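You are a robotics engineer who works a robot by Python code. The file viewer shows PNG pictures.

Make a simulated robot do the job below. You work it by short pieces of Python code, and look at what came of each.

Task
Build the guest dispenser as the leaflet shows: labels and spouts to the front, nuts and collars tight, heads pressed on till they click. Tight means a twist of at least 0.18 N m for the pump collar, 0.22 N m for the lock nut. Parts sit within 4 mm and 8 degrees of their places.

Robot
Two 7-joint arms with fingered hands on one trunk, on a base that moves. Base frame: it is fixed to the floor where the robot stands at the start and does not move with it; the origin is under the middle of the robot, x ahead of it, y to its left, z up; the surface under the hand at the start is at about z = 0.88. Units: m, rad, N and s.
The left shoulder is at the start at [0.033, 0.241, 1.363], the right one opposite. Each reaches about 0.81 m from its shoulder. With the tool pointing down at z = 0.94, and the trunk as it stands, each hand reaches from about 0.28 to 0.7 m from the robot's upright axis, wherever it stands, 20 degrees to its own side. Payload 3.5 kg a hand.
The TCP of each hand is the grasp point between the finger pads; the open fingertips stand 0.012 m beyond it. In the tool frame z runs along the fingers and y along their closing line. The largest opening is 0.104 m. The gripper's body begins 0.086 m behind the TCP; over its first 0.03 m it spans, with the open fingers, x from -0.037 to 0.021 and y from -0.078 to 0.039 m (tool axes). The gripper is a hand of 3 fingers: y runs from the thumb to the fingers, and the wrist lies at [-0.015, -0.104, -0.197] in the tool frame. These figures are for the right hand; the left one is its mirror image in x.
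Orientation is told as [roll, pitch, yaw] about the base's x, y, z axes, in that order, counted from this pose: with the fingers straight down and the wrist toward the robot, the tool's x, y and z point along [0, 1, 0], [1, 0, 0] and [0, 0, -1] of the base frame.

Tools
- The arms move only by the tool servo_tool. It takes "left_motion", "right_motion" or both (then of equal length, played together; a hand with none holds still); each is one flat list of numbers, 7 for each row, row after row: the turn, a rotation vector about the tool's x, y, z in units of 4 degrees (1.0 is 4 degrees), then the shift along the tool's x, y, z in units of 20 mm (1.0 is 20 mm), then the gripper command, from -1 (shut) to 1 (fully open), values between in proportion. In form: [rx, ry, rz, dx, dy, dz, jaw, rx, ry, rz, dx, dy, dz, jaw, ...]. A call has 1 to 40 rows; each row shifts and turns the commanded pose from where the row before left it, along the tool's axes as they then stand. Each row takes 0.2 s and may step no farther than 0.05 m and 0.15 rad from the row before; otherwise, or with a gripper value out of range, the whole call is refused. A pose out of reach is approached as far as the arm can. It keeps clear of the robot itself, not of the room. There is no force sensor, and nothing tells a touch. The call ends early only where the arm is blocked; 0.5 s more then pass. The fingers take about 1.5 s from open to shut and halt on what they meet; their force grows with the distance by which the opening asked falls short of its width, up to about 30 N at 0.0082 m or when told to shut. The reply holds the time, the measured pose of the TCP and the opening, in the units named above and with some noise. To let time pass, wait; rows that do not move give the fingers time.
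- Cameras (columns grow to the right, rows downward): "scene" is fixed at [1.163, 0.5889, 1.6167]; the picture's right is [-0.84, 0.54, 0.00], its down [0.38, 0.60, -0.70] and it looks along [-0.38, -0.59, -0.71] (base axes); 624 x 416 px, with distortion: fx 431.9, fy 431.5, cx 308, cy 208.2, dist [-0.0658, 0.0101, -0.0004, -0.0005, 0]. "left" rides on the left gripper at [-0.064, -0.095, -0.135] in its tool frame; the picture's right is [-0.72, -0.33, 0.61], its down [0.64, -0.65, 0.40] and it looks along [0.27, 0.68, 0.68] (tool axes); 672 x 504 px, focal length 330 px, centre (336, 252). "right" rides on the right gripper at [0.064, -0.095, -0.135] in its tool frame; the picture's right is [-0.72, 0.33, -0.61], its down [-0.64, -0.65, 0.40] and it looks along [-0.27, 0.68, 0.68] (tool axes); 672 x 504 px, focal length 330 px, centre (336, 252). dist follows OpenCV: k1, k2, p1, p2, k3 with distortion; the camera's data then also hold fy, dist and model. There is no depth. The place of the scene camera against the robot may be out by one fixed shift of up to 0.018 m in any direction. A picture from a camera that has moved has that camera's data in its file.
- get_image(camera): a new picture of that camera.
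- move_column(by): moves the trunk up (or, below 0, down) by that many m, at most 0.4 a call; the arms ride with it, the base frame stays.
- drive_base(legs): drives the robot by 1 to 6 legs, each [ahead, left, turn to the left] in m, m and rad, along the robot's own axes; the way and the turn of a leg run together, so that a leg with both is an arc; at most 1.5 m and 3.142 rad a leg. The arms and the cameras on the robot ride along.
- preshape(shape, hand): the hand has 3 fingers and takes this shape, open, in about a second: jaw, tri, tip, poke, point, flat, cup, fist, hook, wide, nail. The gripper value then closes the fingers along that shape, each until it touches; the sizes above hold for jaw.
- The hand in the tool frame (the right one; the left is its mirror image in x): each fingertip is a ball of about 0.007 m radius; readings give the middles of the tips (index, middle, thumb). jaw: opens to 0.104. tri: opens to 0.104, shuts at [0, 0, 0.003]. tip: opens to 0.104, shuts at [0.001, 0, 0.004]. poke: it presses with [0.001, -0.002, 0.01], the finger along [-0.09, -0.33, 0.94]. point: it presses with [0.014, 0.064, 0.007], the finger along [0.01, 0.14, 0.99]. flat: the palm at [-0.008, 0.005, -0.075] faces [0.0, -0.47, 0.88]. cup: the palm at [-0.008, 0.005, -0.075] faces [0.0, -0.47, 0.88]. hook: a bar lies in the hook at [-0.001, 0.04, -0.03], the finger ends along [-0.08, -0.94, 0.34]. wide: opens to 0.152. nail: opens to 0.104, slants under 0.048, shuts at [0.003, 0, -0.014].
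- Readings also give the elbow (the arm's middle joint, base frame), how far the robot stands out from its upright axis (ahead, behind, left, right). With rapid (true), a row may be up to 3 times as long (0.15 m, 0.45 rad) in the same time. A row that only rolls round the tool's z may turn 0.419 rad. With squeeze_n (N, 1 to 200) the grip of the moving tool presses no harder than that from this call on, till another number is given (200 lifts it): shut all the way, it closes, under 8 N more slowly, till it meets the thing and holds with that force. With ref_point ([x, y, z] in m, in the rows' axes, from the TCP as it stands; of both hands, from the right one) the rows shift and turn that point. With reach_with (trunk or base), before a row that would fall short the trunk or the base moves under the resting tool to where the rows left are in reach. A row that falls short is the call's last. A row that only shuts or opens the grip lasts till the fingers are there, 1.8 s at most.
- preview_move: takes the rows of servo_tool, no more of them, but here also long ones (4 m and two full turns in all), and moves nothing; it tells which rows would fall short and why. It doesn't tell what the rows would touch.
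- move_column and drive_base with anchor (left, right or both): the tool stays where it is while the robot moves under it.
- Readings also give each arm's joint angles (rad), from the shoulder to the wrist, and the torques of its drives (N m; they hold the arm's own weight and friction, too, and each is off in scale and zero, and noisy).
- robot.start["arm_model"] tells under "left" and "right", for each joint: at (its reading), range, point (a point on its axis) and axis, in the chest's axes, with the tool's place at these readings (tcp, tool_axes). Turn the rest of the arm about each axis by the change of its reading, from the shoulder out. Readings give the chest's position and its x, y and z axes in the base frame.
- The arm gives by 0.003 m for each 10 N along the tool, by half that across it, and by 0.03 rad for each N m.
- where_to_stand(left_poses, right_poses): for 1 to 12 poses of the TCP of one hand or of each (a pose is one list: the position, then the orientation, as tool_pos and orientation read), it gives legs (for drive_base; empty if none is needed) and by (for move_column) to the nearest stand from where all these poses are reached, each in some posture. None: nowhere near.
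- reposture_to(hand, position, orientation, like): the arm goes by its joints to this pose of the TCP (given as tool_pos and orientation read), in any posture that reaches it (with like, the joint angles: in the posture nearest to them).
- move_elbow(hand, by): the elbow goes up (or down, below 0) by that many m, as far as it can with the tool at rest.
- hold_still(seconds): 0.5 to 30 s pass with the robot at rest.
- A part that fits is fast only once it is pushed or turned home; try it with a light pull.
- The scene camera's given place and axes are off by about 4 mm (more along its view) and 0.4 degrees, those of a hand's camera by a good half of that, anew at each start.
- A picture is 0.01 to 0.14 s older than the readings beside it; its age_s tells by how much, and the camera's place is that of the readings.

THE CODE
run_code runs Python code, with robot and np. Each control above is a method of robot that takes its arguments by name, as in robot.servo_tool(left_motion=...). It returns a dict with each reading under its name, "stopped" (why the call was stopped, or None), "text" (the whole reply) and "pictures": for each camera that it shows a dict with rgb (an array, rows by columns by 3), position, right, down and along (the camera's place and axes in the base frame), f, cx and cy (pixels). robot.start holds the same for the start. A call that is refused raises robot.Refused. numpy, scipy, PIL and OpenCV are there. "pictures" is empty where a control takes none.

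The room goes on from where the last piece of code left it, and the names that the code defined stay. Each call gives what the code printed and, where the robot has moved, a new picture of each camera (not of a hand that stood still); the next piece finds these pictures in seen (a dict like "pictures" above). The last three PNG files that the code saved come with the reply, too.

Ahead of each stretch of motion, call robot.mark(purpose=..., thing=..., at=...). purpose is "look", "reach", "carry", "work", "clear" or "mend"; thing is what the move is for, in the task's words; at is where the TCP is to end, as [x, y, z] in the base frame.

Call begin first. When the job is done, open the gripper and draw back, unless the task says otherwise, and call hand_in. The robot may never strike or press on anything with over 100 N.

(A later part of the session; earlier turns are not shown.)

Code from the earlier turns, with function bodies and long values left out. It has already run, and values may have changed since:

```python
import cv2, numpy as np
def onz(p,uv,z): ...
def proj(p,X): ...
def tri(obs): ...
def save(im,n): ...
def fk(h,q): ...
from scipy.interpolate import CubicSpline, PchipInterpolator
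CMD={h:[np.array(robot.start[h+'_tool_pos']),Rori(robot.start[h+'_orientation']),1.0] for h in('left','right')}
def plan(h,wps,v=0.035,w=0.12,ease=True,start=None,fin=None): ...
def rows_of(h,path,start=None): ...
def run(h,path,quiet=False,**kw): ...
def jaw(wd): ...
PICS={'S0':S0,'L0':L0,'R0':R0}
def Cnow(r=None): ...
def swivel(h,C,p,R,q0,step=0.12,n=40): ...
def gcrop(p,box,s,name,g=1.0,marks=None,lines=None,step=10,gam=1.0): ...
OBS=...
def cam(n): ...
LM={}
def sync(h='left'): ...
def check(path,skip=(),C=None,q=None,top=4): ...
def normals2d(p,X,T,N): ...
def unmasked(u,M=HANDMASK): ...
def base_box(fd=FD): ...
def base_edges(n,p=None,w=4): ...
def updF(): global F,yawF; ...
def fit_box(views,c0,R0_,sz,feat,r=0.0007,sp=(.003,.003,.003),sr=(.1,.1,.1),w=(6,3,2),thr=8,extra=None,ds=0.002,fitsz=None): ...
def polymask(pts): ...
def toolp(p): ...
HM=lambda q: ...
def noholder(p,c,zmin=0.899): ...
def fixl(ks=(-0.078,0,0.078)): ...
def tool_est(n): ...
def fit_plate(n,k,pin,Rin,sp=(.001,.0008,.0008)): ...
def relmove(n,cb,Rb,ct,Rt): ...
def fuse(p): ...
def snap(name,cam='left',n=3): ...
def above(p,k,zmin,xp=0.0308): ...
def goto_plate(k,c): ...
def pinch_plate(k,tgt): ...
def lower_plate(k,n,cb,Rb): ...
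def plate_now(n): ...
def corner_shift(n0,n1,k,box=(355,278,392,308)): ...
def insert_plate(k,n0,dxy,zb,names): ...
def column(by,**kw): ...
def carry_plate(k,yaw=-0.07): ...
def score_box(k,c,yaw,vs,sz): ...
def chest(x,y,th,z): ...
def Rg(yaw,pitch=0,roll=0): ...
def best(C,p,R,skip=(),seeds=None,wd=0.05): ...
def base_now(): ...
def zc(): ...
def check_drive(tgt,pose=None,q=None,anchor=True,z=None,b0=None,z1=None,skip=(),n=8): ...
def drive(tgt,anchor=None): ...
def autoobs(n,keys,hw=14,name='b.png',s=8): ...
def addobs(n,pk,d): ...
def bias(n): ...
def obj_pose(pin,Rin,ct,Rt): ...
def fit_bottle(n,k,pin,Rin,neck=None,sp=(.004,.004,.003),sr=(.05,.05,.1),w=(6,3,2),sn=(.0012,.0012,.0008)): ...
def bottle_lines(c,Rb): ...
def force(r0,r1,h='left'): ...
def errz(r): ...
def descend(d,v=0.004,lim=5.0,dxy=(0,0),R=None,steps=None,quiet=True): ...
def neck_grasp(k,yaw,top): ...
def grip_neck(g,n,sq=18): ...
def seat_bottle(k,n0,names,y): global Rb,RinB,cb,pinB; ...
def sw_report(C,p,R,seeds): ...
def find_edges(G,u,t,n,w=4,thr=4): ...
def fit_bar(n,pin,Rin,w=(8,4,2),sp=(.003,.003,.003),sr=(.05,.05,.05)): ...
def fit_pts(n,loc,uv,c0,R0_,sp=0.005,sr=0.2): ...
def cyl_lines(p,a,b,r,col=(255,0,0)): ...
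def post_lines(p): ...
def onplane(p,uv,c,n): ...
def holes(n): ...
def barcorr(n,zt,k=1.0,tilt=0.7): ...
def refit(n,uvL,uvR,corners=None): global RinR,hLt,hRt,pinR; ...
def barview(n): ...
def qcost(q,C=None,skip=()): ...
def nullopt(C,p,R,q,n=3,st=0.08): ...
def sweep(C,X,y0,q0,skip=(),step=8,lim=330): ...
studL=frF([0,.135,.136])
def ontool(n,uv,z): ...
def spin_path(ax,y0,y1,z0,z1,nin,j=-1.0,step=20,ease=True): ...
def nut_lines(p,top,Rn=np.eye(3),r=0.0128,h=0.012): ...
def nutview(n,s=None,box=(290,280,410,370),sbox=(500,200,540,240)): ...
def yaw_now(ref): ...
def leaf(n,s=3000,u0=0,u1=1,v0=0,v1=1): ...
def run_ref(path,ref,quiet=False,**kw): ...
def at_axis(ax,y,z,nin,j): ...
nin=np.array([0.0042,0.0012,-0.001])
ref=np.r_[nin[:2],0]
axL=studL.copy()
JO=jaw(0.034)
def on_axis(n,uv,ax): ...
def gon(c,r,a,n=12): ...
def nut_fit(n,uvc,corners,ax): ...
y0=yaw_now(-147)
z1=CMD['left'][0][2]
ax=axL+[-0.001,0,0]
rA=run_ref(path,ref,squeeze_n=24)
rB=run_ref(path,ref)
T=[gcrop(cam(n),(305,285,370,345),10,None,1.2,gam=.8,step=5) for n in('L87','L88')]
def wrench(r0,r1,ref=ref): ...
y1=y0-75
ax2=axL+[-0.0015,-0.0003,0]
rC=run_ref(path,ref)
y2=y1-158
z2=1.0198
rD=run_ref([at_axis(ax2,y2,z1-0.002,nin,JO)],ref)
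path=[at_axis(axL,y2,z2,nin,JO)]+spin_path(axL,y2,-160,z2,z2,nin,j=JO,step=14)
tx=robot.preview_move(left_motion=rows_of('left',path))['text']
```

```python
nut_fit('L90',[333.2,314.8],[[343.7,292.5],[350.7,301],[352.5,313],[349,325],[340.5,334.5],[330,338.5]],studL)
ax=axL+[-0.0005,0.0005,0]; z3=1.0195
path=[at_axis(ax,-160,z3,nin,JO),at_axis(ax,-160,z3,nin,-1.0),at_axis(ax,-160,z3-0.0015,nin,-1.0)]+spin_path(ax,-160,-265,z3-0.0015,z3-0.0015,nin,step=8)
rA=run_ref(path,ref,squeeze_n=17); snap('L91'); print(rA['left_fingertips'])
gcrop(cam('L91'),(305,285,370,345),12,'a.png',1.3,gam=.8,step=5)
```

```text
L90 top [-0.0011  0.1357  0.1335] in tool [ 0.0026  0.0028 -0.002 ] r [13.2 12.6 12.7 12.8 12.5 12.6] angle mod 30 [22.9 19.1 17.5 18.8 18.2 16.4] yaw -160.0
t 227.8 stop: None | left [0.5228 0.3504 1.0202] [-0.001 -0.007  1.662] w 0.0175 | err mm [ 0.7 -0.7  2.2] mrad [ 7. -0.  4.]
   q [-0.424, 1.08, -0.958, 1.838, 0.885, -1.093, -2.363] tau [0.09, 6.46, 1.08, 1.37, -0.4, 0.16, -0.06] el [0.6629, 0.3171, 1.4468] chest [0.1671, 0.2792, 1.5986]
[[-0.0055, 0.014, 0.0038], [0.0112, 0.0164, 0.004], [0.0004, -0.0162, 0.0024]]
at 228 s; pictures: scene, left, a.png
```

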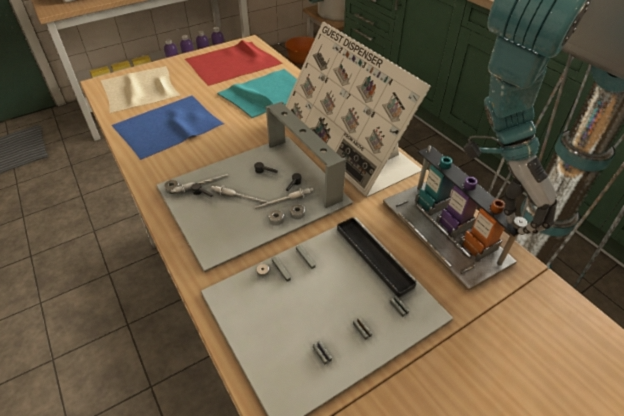

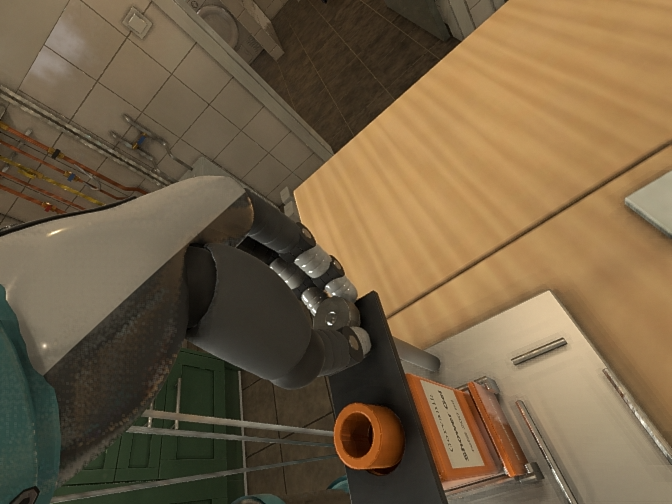

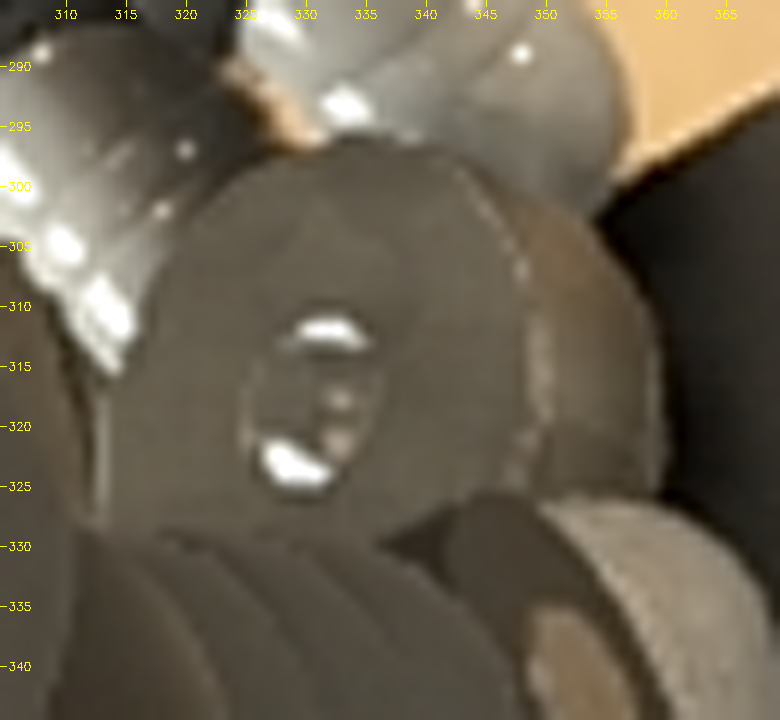

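```python
nut_fit('L91',[331,318.3],[[342.5,298.3],[348.3,307],[349.7,319.5]],studL)
rB=run_ref(spin_path(ax,-265,-310,z3-0.0015,z3-0.0015,nin,step=8),ref); snap('L92'); print(rB['left_fingertips'])
T=[gcrop(cam(n),(305,285,370,345),10,None,1.4,gam=.8,step=5) for n in('L91','L92')]; save(np.hstack(T),'a.png')
```

```text
L91 top [0.0005 0.1355 0.1335] in tool [ 0.0044  0.0018 -0.0023] r [12.3 12.1 12.7] angle mod 30 [ 1.7 28.5 25.8] yaw 95.2
t 229.6 stop: None | left [0.518  0.3496 1.0206] [ 0.01  -0.005  0.892] w 0.0173 | err mm [-2.2  1.3  2.6] mrad [10.  5. 19.]
   q [-0.304, 0.967, -1.229, 1.902, 0.387, -1.438, -2.616] tau [2.22, 6.24, 2.11, 0.75, -1.63, 0.04, -0.18] el [0.6383, 0.3157, 1.412] chest [0.1666, 0.2796, 1.5986]
[[-0.0029, 0.0181, 0.0044], [0.0113, 0.0147, 0.0032], [-0.0048, -0.0151, 0.0029]]
at 230 s; pictures: scene, left, a.png
```

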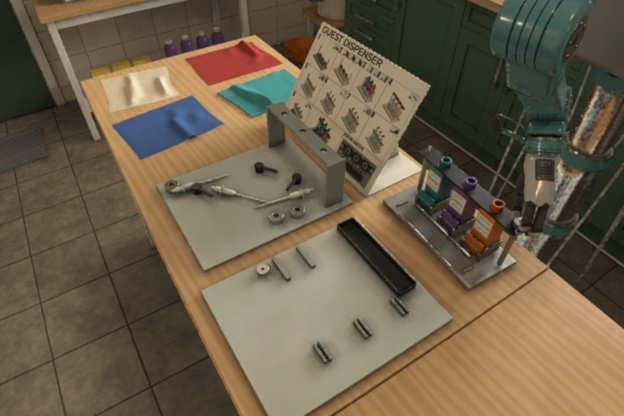

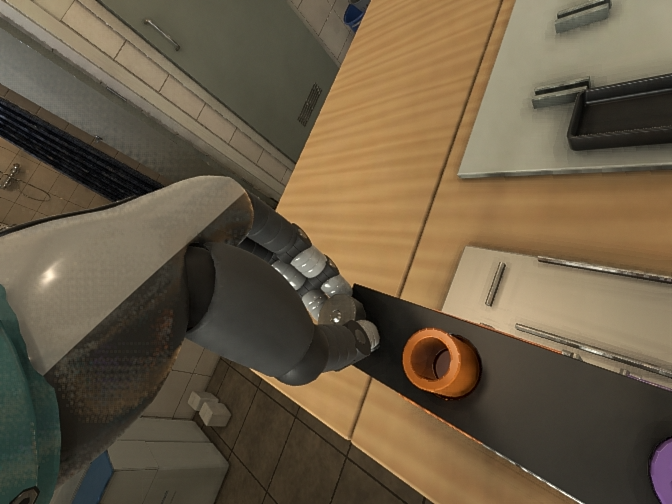

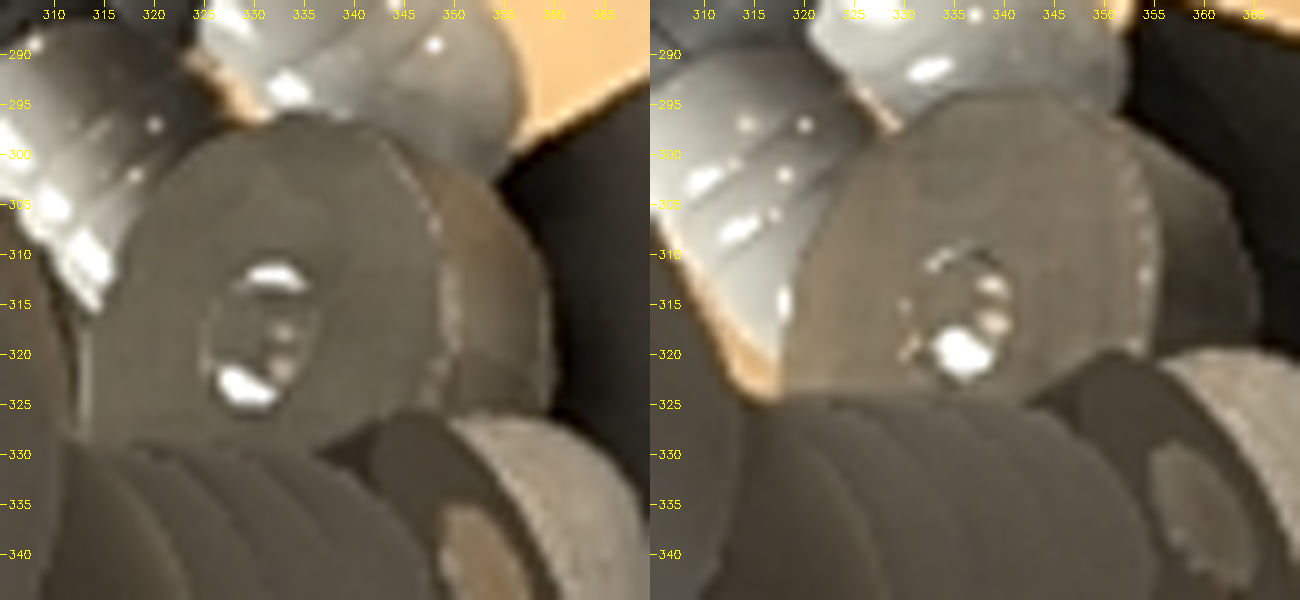

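```python
nut_fit('L92',[336,316.3],[[344.5,294],[352.3,299],[355.5,309.5]],studL)
rC=run_ref(spin_path(ax,-310,-320,z3-0.001,z3-0.001,nin,step=5),ref); snap('L93'); print(rC['left_fingertips'])
rD=run_ref([at_axis(ax,-320,z3-0.001,nin,JO)],ref); wrench(rD,rC); snap('L94')
T=[gcrop(cam(n),(305,285,370,345),10,None,1.4,gam=.8,step=5) for n in('L93','L94')]; save(np.hstack(T),'a.png')
```

```text
L92 top [-0.      0.135   0.1338] in tool [ 0.0013  0.0008 -0.0022] r [12.7 13.  12.7] angle mod 30 [29.3 29.6  0.4] yaw 51.1
t 230.5 stop: None | left [0.5185 0.3506 1.0206] [ 0.011 -0.005  0.717] w 0.0185 | err mm [-1.1  2.6  2.1] mrad [12.  3. 19.]
   q [-0.286, 0.948, -1.299, 1.902, 0.274, -1.494, -2.686] tau [1.48, 6.99, 1.97, 1.2, -1.9, -0.6, -0.1] el [0.6353, 0.3146, 1.4041] chest [0.1661, 0.2791, 1.5994]
[[-0.0026, 0.0204, 0.0056], [0.0113, 0.0147, 0.0032], [-0.0021, -0.0169, 0.0025]]
t 232.2 stop: None | left [0.5203 0.3473 1.0187] [0.    0.004 0.696] w 0.0356 | err mm [ 0.7 -0.7  0.2] mrad [-3.  3. -2.]
   q [-0.284, 0.949, -1.306, 1.904, 0.25, -1.494, -2.69] tau [-0.91, 5.02, 0.46, 1.95, -0.33, 0.2, 0.08] el [0.6369, 0.312, 1.4064] chest [0.1672, 0.2789, 1.5982]
  F [ 3.1 -4.5  1.7] M [-0.04 -0.04 -0.53] sd Mz 0.1 dq7 -0.18
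at 232 s; pictures: scene, left, a.png
```

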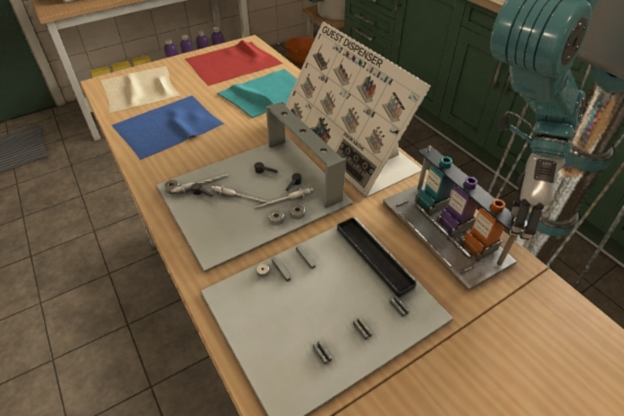

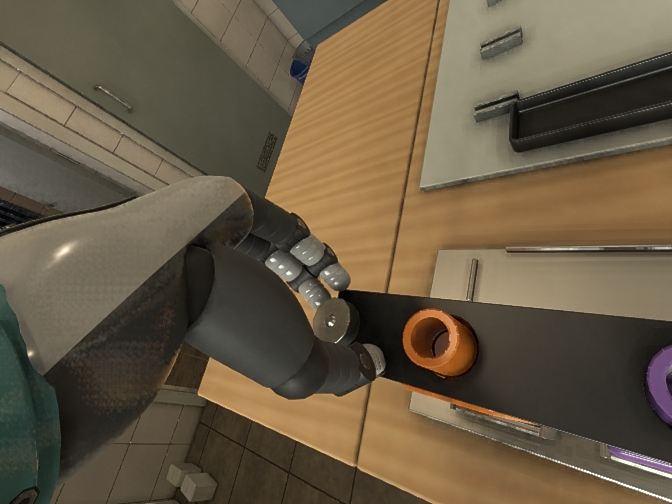

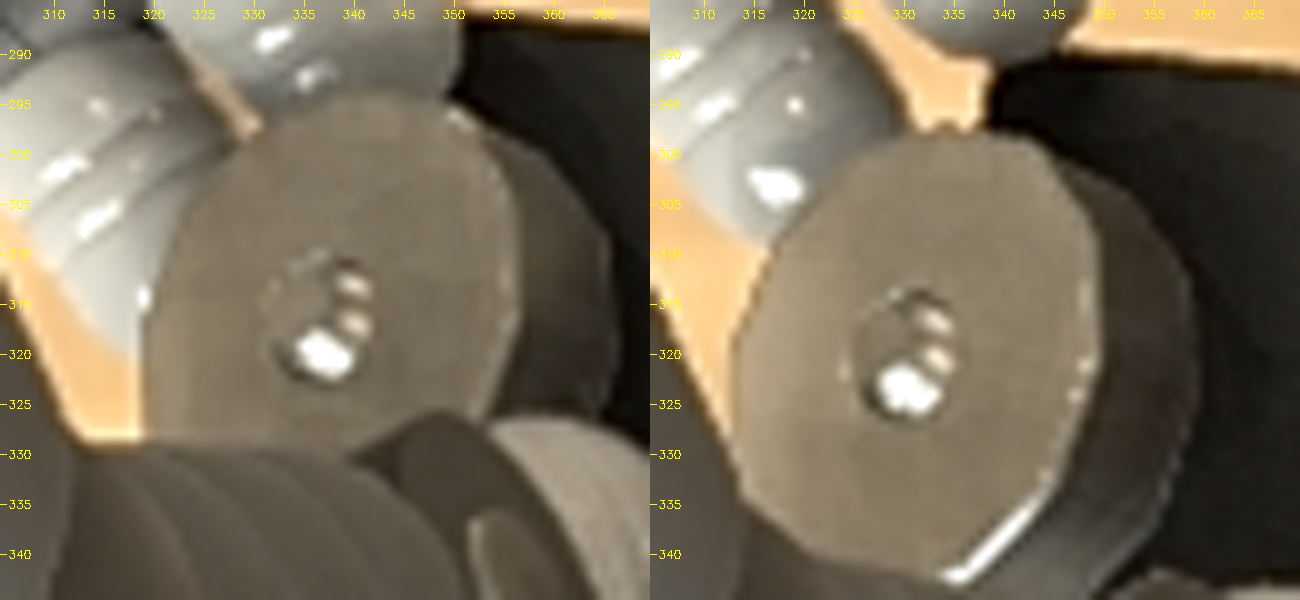

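```python
nut_fit('L93',[337,316.5],[[350,295.7],[355.8,304],[356.3,316]],studL)
nut_fit('L94',[330.7,320],[[343,299],[349,307],[349.5,319.5],[344.5,333],[335.3,342.5]],studL)
def toolview(sn,ln,x,y0=-.13,y1=.08,z0=-.2,z1=.03,s=3500,g=1.3):
    t,R=toolp(cam(ln)); Y,Z=np.meshgrid(np.arange(y0,y1,1/s),np.arange(z0,z1,1/s)); X=t+np.c_[np.full(Y.size,x),Y.ravel(),Z.ravel()]@R.T
    uv=proj(cam(sn),X).reshape(Y.shape+(2,)).astype(np.float32); src=PICS[sn].get('f32',PICS[sn]['rgb']).astype(np.float32)
    im=np.clip(cv2.remap(src,uv[...,0],uv[...,1],cv2.INTER_CUBIC)*g,0,255).astype(np.uint8)
    for y in np.arange(np.ceil(y0*100),y1*100):
        cv2.putText(im,'%d'%y,(int((y/100-y0)*s)-5,12),0,.35,(255,255,0),1)
        for z in np.arange(np.ceil(z0*100),z1*100): cv2.circle(im,(int((y/100-y0)*s),int((z/100-z0)*s)),1,(0,255,255),-1)
    for z in np.arange(np.ceil(z0*100),z1*100): cv2.putText(im,'%d'%z,(2,int((z/100-z0)*s)+4),0,.35,(255,255,0),1)
    return im
save(np.hstack([toolview('S57','L75',0.018),toolview('S58','L79',0.018)]),'a.png')
```

```text
L93 top [0.0007 0.1349 0.134 ] in tool [ 0.0005 -0.     -0.0026] r [12.9 12.9 12.6] angle mod 30 [4.1 4.6 5.4] yaw 41.1
L94 top [-0.0004  0.1351  0.1333] in tool [ 0.0048  0.0008 -0.0026] r [12.9 12.9 12.5 12.5 12.9] angle mod 30 [ 5.4  5.7  4.8  1.4 29.4] yaw 39.9
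at 232 s; pictures: a.png
```

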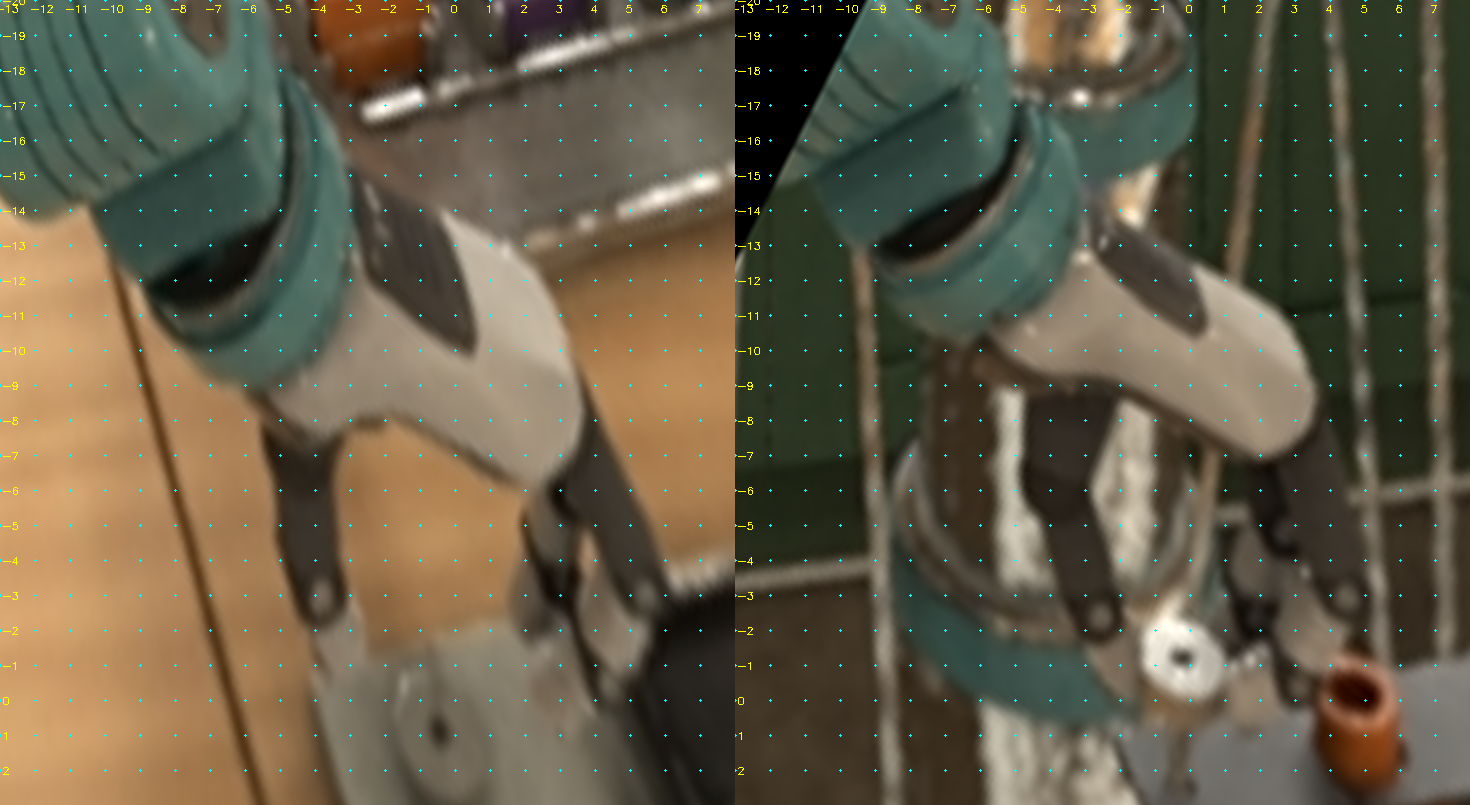

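```python
T=[]
for n in('L60','L62','L64','L89'):
    c_=cam(n); u,v=np.round(proj(c_,[0.94,0.10,0.897])).astype(int); T.append(gcrop(c_,(u-35,v-35,u+45,v+35),8,None,1.2,gam=.9,step=5,marks=[LM['nut1']]))
save(np.vstack([np.hstack(T[:2]),np.hstack(T[2:])]),'a.png'); print(LM['nut1'])
```

```text
[0.9508 0.0928 0.9016]
at 232 s; pictures: a.png
```

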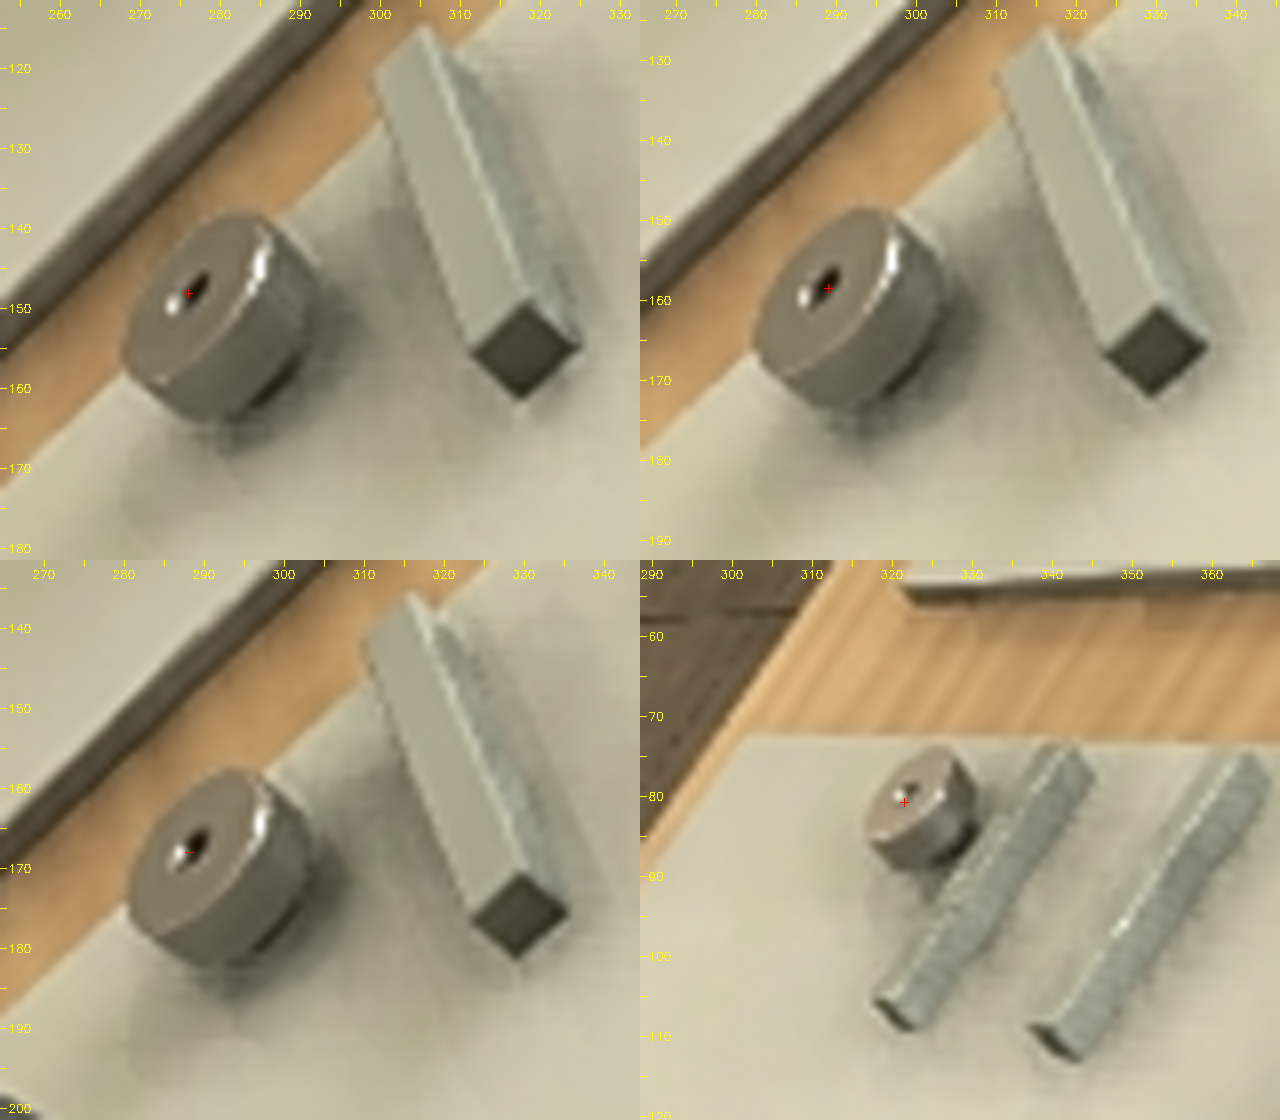

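```python
c_=cam('L60'); print(onz(c_,[317.6,161.3],0.8877),onz(c_,[325,155],0.8877),onz(c_,[311.6,155.3],0.8957),onz(c_,[299,120.5],0.8957))
print(tri([(cam('L60'),[276.3,148.2]),(cam('L62'),[288.3,158.2]),(cam('L64'),[288.5,167.8]),(cam('L89'),[322,79.7])]+[(cam(n),uv) for n,uv in OBS['nut1'].items()]))
n1=LM['nut1']; b=base_now()
for yw_ in(-45,-55,-65,-75):
    R=Rg(np.radians(yw_)); p=np.r_[n1[:2],0.9005]-R@[0.003,0,0]; th=p+R@[0,-0.026,0]
    print(yw_,'thumb x min',round(th[0]-0.008,4),[(z,(lambda o:o[0] if o else None)(best(chest(*b,z),p,R))) for z in(1.30,1.34,1.38,1.42)])
```

```text
[0.9203 0.1394 0.8877] [0.9114 0.1398 0.8877] [0.9202 0.1384 0.8957] [0.9194 0.0725 0.8957]
(array([0.9507, 0.0927, 0.9017]), [array([-0.3, -0.2]), array([0.7, 0.2]), array([-0.4,  0.1]), array([-0.4,  1. ]), array([ 0.2, -0.2]), array([0. , 0.2]), array([0.3, 0.3]), array([ 0.1, -0.1]), array([-0. , -0.2]), array([0., 0.]), array([-0. , -0.2]), array([ 0.1, -0.2]), array([ 0., -0.]), array([ 0.1, -0.1]), array([-0.2, -0.2]), array([ 0.1, -0.1]), array([ 0.2, -0.2])])
-45 thumb x min 0.9223 [(1.3, 0.52), (1.34, 0.49), (1.38, 0.48), (1.42, 0.08)]
-55 thumb x min 0.9254 [(1.3, 0.72), (1.34, 0.56), (1.38, 0.31), (1.42, None)]
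-65 thumb x min 0.9291 [(1.3, 0.46), (1.34, 0.39), (1.38, None), (1.42, None)]
-75 thumb x min 0.9332 [(1.3, 0.39), (1.34, 0.05), (1.38, None), (1.42, None)]
at 232 s; pictures: none, as the robot has not moved
```

```python
def yawpath(wps,y0,v=0.035,w=0.2,start=None):
    """like plan, for an upright tool whose yaw (deg, unwrapped) may run far; wps: (pos,yaw,jaw)"""
    p0,R0_,j0=start or CMD['left']; Ps=[p0]+[np.array(w_[0],float) for w_ in wps]; Ys=np.radians([y0]+[w_[1] for w_ in wps]); Js=[j0]+[w_[2] for w_ in wps]
    s=np.r_[0,np.cumsum([max(np.linalg.norm(b-a)/v,abs(yb-ya)/w,0.05) for a,b,ya,yb in zip(Ps,Ps[1:],Ys,Ys[1:])])]
    f=PchipInterpolator(s,np.c_[np.array(Ps),Ys]); n=int(np.ceil(s[-1]))+1
    while True:
        d=np.ones(n); d[0]=0.55; d[-1]=0.45; ts=np.minimum(np.cumsum(d)/d.sum()*s[-1],s[-1]); V=np.vstack([f(0),f(ts)])
        if np.linalg.norm(np.diff(V[:,:3],axis=0),axis=1).max()<0.049 and abs(np.diff(V[:,3])).max()<max(.147,w*1.15): break
        n+=1
    return [(x[:3],Rg(x[3]),float(np.interp(t,s,Js))) for x,t in zip(V[1:],ts)]
n1=np.array([0.9507,0.0927,0.9017]); RN=Rg(np.radians(-50)); p0=CMD['left'][0]
hov=np.r_[n1[:2],0.935+0.23]-RN@[0.003,0,0]
path=yawpath([(p0+[0,0,0.028],-318,JO),(np.r_[0.60,0.31,1.09],-230,jaw(0.038)),(np.r_[0.76,0.21,1.14],-130,jaw(0.04)),(hov,-50,jaw(0.04))],-320,v=0.035,w=0.21)
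print(len(path),robot.preview_move(left_motion=rows_of('left',path))['text']); check(path)
```

```text
26 left hand would fall short: row 14, 15, 16, 17, 18, 19, 20, 21, 22, 23, 24 (row 14: joint 3, 5 at its end (1 is at the shoulder); short by 0.004 m and 0.035 rad; another posture of the arm reaches the last pose; with reach_with the robot looks for a place from which the rows are in reach)
left fingertips at the last pose, as now bent (base frame): [[0.961, 0.066, 1.159], [0.973, 0.077, 1.159], [0.93, 0.108, 1.16]]
  ik fail row 13 [ 0.49  1.62 -1.95  1.56  2.83 -0.73 -2.97]
  ik fail row 14 [ 1.17  1.71 -2.54  1.5   2.83 -0.8  -2.86]
  ik fail row 15 [ 1.26  1.78 -2.54  1.48  2.83 -0.82 -2.72]
  ik fail row 16 [ 1.34  1.86 -2.54  1.45  2.83 -0.83 -2.57]
  ik fail row 17 [ 1.43  1.92 -2.54  1.42  2.83 -0.82 -2.42]
  ik fail row 18 [ 1.51  1.97 -2.54  1.38  2.83 -0.8  -2.28]
  ik fail row 19 [ 1.59  2.   -2.54  1.34  2.83 -0.76 -2.13]
  ik fail row 20 [ 1.65  2.02 -2.54  1.31  2.83 -0.69 -1.98]
  ik fail row 21 [ 1.7   2.02 -2.54  1.28  2.83 -0.61 -1.82]
  ik fail row 22 [ 1.72  1.99 -2.54  1.25  2.83 -0.51 -1.64]
  ik fail row 23 [ 1.72  1.94 -2.54  1.23  2.83 -0.39 -1.45]
  ik fail row 24 [ 1.68  1.86 -2.54  1.2   2.83 -0.26 -1.21]
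  ik fail row 25 [ 1.58  1.73 -2.54  1.14  2.83 -0.15 -0.92]
  ik fail row 26 [ 1.52  1.66 -2.54  1.09  2.83 -0.12 -0.77]
  clearance [((0.036, 1), ('th', 'bO')), ((0.036, 1), ('th', 'postL')), ((0.042, 1), ('idx', 'postL')), ((0.042, 1), ('mid', 'postL'))] q end [ 1.52  1.66 -2.54  1.09  2.83 -0.12 -0.77]
at 232 s; pictures: scene
```

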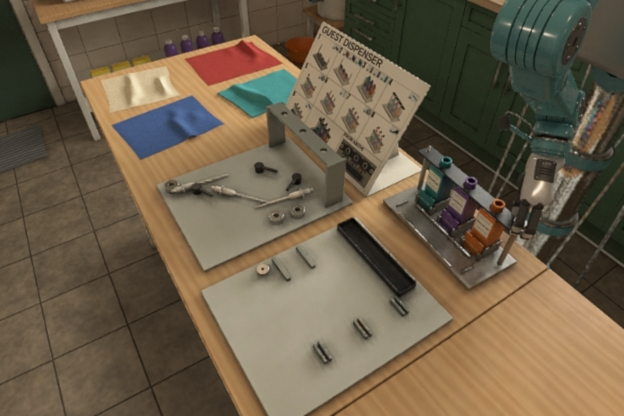

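```python
def pv(path):
    tx=robot.preview_move(left_motion=rows_of('left',path))['text']; return tx.split('\n')[0][:170]
cands={}
for k,(a,ya,b_,yb) in enumerate([((0.55,0.38,1.07),-230,(0.70,0.33,1.10),-130),((0.53,0.36,1.06),-200,(0.72,0.30,1.10),-120),((0.56,0.42,1.08),-240,(0.68,0.40,1.10),-130),
      ((0.53,0.35,1.06),-170,(0.75,0.25,1.10),-120),((0.65,0.36,1.06),-260,(0.75,0.33,1.08),-130),((0.56,0.33,1.12),-230,(0.62,0.27,1.18),-130),((0.6,0.38,1.06),-220,(0.72,0.36,1.06),-120)]):
    path=yawpath([(p0+[0,0,0.028],-318,JO),(a,ya,jaw(0.038)),(b_,yb,jaw(0.04)),(hov,-50,jaw(0.04))],-320,v=0.035,w=0.21); cands[k]=path
    print(k,len(path),pv(path))
C=Cnow(); S=swivel('left',C,hov,RN,np.array([-0.3,0.8,1.0,0.9,0.9,-1.5,-0.7]))
for q,e in S[::4]: print(np.round(q,2),np.round(e,2))
```

```text
0 30 left hand would fall short: row 13, 14, 15, 16, 17, 18, 19, 20, 21, 22, 23, 24, 25, 26, 27, 28, 29, 30 (row 13: joint 1, 7 at its end (1 is at the shoulder); short by 0.0
1 30 left hand would fall short: row 14, 15, 16, 17, 18, 19, 20, 21, 22, 23, 24, 25, 26, 27, 28, 29, 30 (row 14: joint 1, 7 at its end (1 is at the shoulder); short by 0.004 m
2 32 left hand would fall short: row 11, 12, 13, 14, 15, 16, 17, 18, 19, 20, 21, 22, 23, 24, 25, 26, 27, 28, 29, 30, 31, 32 (row 11: joint 1, 7 at its end (1 is at the shoulde
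3 32 left hand would fall short: row 16, 17, 18, 19, 20, 21, 22, 23, 24, 25, 26, 27, 28, 29, 30, 31, 32 (row 16: joint 1, 5, 7 at its end (1 is at the shoulder); short by 0.00
4 29 every row is in reach
5 31 left hand would fall short: row 30, 31 (row 30: joint 3, 5 at its end (1 is at the shoulder); short by 0.034 m and 0.07 rad; another posture of the arm reaches the last p
6 31 left hand would fall short: row 13, 14, 15, 16 (row 13: joint 1, 7 at its end (1 is at the shoulder); short by 0.006 m and 0.105 rad; another posture of the arm reaches t
[-0.8   1.4  -0.07  0.92  2.75 -0.24 -0.84] [0.7  0.29 1.54]
[-0.8   1.33  0.08  0.92  2.37 -0.28 -0.6 ] [0.7  0.3  1.53]
[-0.74  1.23  0.24  0.92  1.99 -0.37 -0.41] [0.69 0.31 1.51]
[-0.63  1.1   0.43  0.92  1.62 -0.52 -0.33] [0.68 0.32 1.48]
[-0.46  0.96  0.64  0.92  1.3  -0.7  -0.36] [0.66 0.32 1.45]
[-0.27  0.83  0.86  0.92  1.01 -0.87 -0.47] [0.64 0.3  1.41]
[-0.07  0.73  1.1   0.92  0.73 -1.02 -0.62] [0.63 0.27 1.39]
[ 0.15  0.67  1.33  0.92  0.45 -1.12 -0.8 ] [0.62 0.23 1.38]
[ 0.37  0.65  1.57  0.92  0.16 -1.18 -1.  ] [0.61 0.19 1.39]
[ 0.59  0.67  1.81  0.92 -0.13 -1.18 -1.2 ] [0.62 0.15 1.41]
[ 0.8   0.73  2.05  0.92 -0.41 -1.13 -1.4 ] [0.63 0.13 1.44]
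[ 1.01  0.83  2.28  0.92 -0.7  -1.03 -1.58] [0.65 0.12 1.48]
[ 1.2   0.96  2.51  0.92 -0.98 -0.89 -1.74] [0.67 0.13 1.52]
at 232 s; pictures: scene
```

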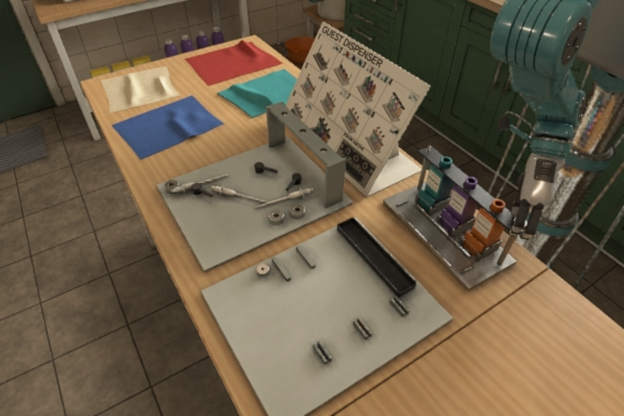

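```python
path=yawpath([(p0+[0.001,0,0.032],-318,JO),((0.65,0.36,1.068),-260,jaw(0.038)),((0.75,0.33,1.085),-130,jaw(0.04)),(hov,-50,jaw(0.04))],-320,v=0.033,w=0.19)
print(len(path),pv(path)); check(path); print(np.array([p[0] for p in path[:5]]))
if 'every row' in pv(path):
    robot.mark(purpose='reach',thing='lock nut',at=[*n1[:2],0.9005])
    r=run('left',path,rapid=True)
    snap('S66','scene',6); gcrop(cam('S66'),(480,180,550,260),12,'a.png',1.2,gam=.8,step=5)
```

```text
31 every row is in reach
  ik fail row 10 [-1.12  1.36 -0.23  1.51  1.9  -0.82 -2.97]
  ik fail row 11 [-1.12  1.26 -0.12  1.4   1.97 -0.94 -2.97]
  ik fail row 12 [-1.12  1.18 -0.02  1.3   2.05 -1.03 -2.97]
  clearance [((0.036, 1), ('th', 'bO')), ((0.036, 1), ('th', 'postL')), ((0.042, 1), ('idx', 'postL')), ((0.042, 1), ('mid', 'postL'))] q end [-0.81  1.39 -0.04  0.92  2.7  -0.25 -0.81]
[[0.5199 0.348  1.0392]
 [0.5236 0.3482 1.0537]
 [0.5405 0.35   1.0586]
 [0.567  0.3529 1.0619]
 [0.5975 0.356  1.0642]]
t 239.3 stop: None | left [0.9485 0.0908 1.1626] [-0.002  0.007 -0.876] w 0.0399 | err mm [ 0.1  0.  -2.4] mrad [ 4.  6. -3.]
   q [-0.735, 1.271, 0.147, 0.901, 2.133, -0.347, -0.482] tau [1.32, 10.31, 4.25, -1.44, 0.11, 0.54, 0.05] el [0.6971, 0.3046, 1.5143] chest [0.1659, 0.2783, 1.5973]
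at 239 s; pictures: scene, left, a.png
```

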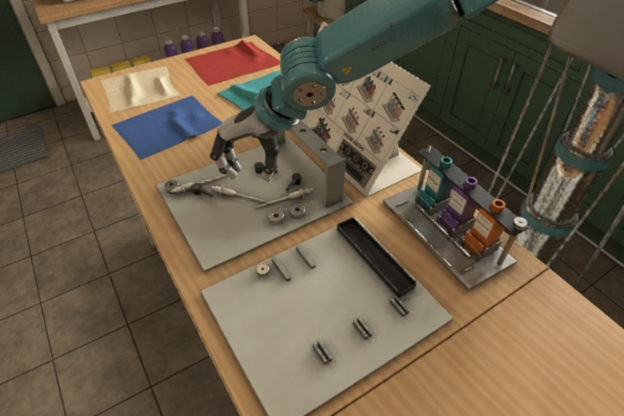

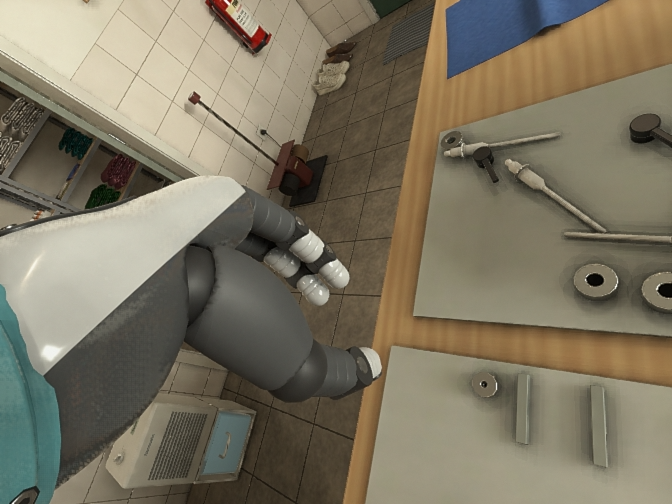

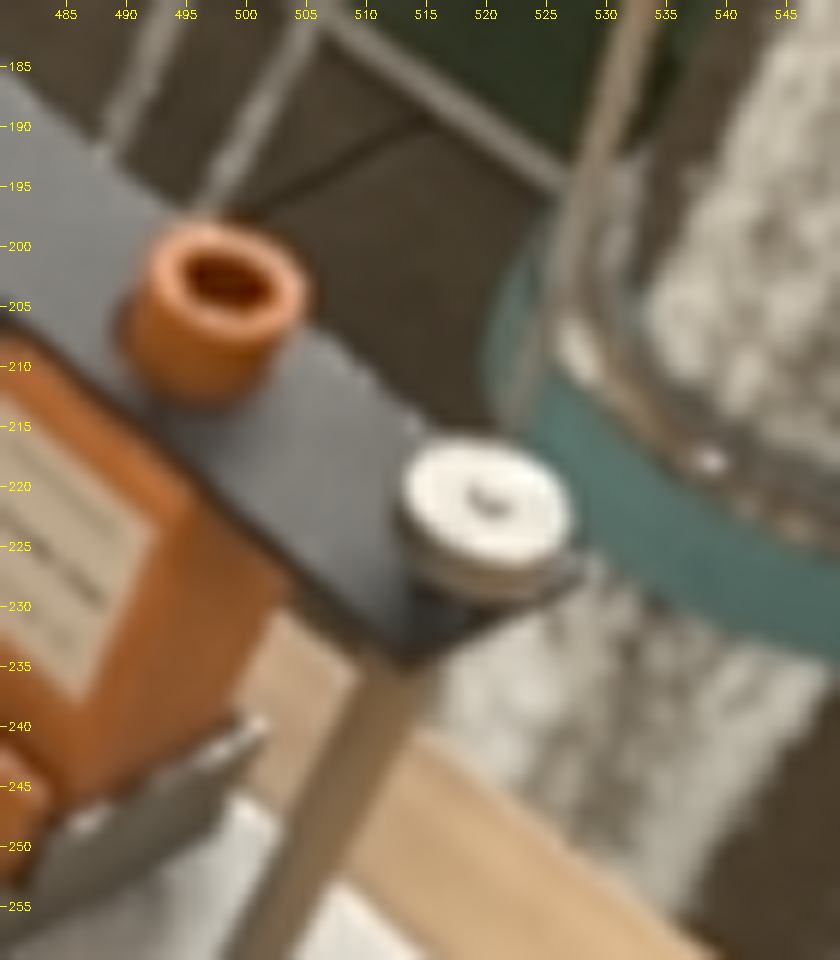

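```python
snap('L95',n=5)
column(-0.228); sync()
snap('L96'); c_=cam('L96')
gcrop(c_,(300,250,460,430),6,'a.png',1.2,lines=nut_lines(c_,n1,h=0.01))
```

```text
t 242.6 stop: None | left [0.949  0.089  0.9352] [-0.002  0.004 -0.876] w 0.0399 | err mm [ 0.6 -1.8 -1.8] mrad [ 2.  4. -3.]
   q [-0.494, 0.981, 0.618, 0.911, 1.398, -0.665, -0.387] tau [0.7, 11.56, 4.19, 1.49, 0.28, 0.75, 0.03] el [0.6652, 0.3139, 1.2244] chest [0.1668, 0.2672, 1.37]
   chest axes [[0.0165, -0.9993, -0.0336], [0.9999, 0.0165, 0.0], [0.0006, -0.0336, 0.9994]] right [-0.1834, -0.1886, 1.2076]
at 243 s; pictures: scene, right, left, a.png
```

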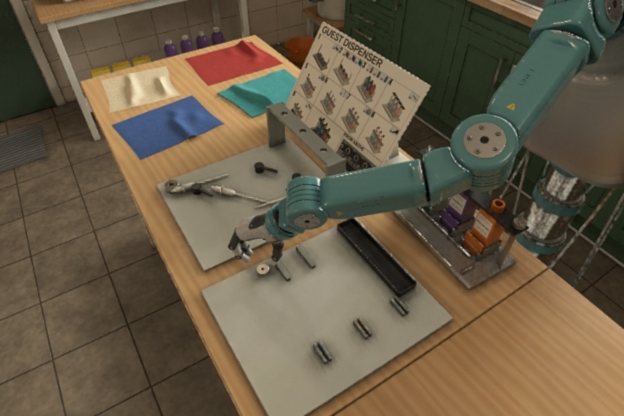

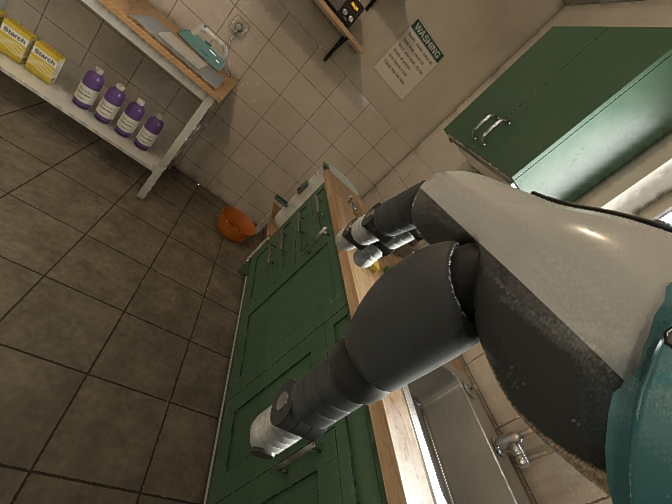

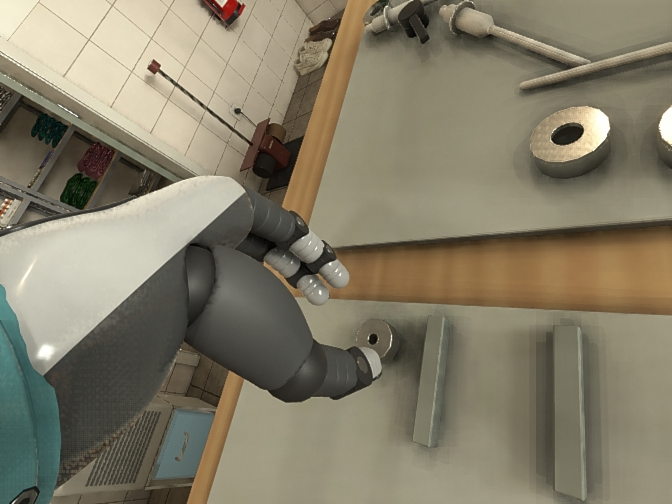

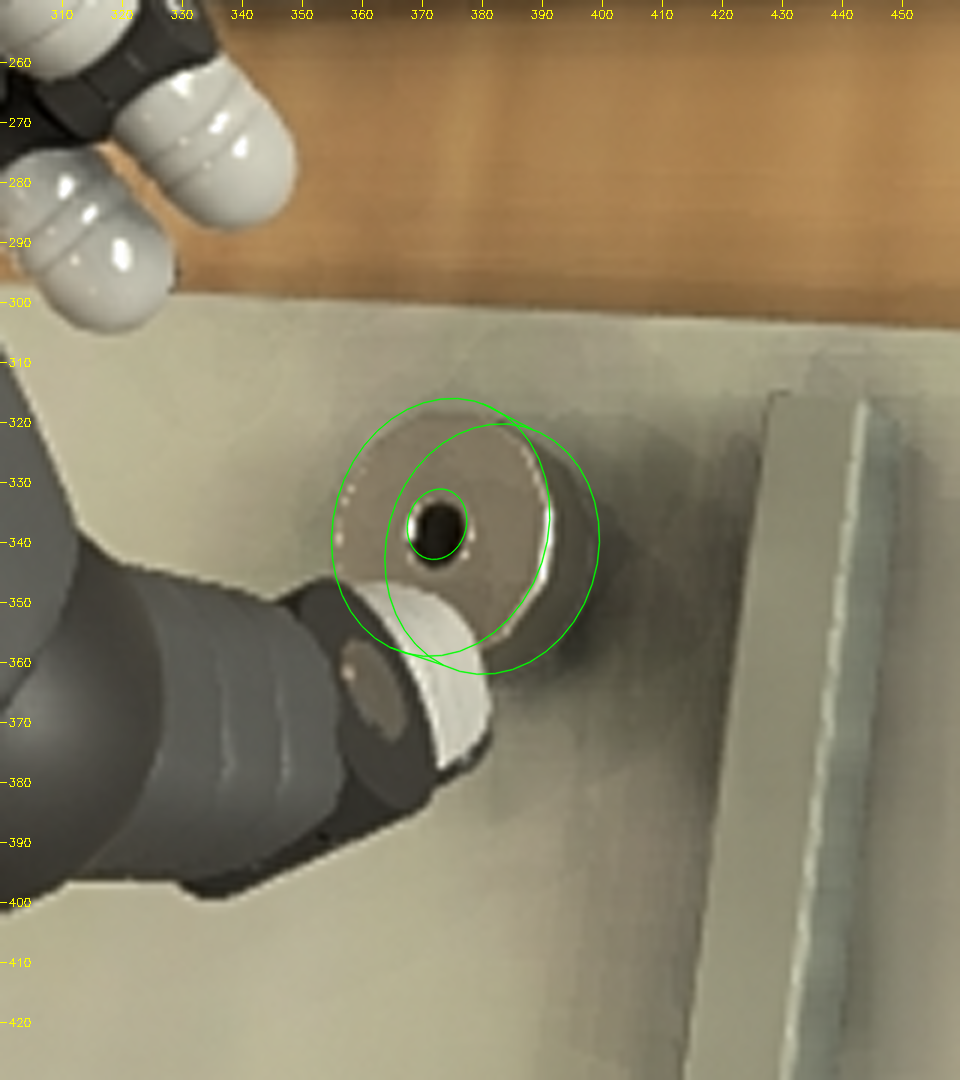

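```python
n1=onz(c_,[372.8,338.8],0.9017); print(n1,bias('L96'))
tg=np.r_[n1[:2],0.9005]-RN@[0.0038,0.001,0]-bias('L96')
run('left',plan('left',[(tg,RN,jaw(0.037))],v=0.011))
snap('L97'); c_=cam('L97'); t,R=toolp(c_); print(t,R.T@(n1-t))
gcrop(c_,(280,250,420,400),6,'a.png',1.3,lines=nut_lines(c_,n1,h=0.01))
```

```text
[0.9501 0.0938 0.9017] [0.0009 0.0008 0.0002]
t 244.0 stop: None | left [0.9457 0.0896 0.9005] [ 0.    -0.001 -0.877] w 0.0379 | err mm [ 0.  -1.7  0.2] mrad [-1. -1. -4.]
   q [-0.353, 0.935, 0.546, 0.782, 1.421, -0.621, -0.529] tau [0.75, 12.62, 3.77, 1.96, 0.28, 0.6, 0.1] el [0.6599, 0.2962, 1.2078] chest [0.1669, 0.267, 1.3699]
[0.9463 0.0903 0.8998] [ 0.0052 -0.0003 -0.0019]
at 244 s; pictures: scene, left, a.png
```

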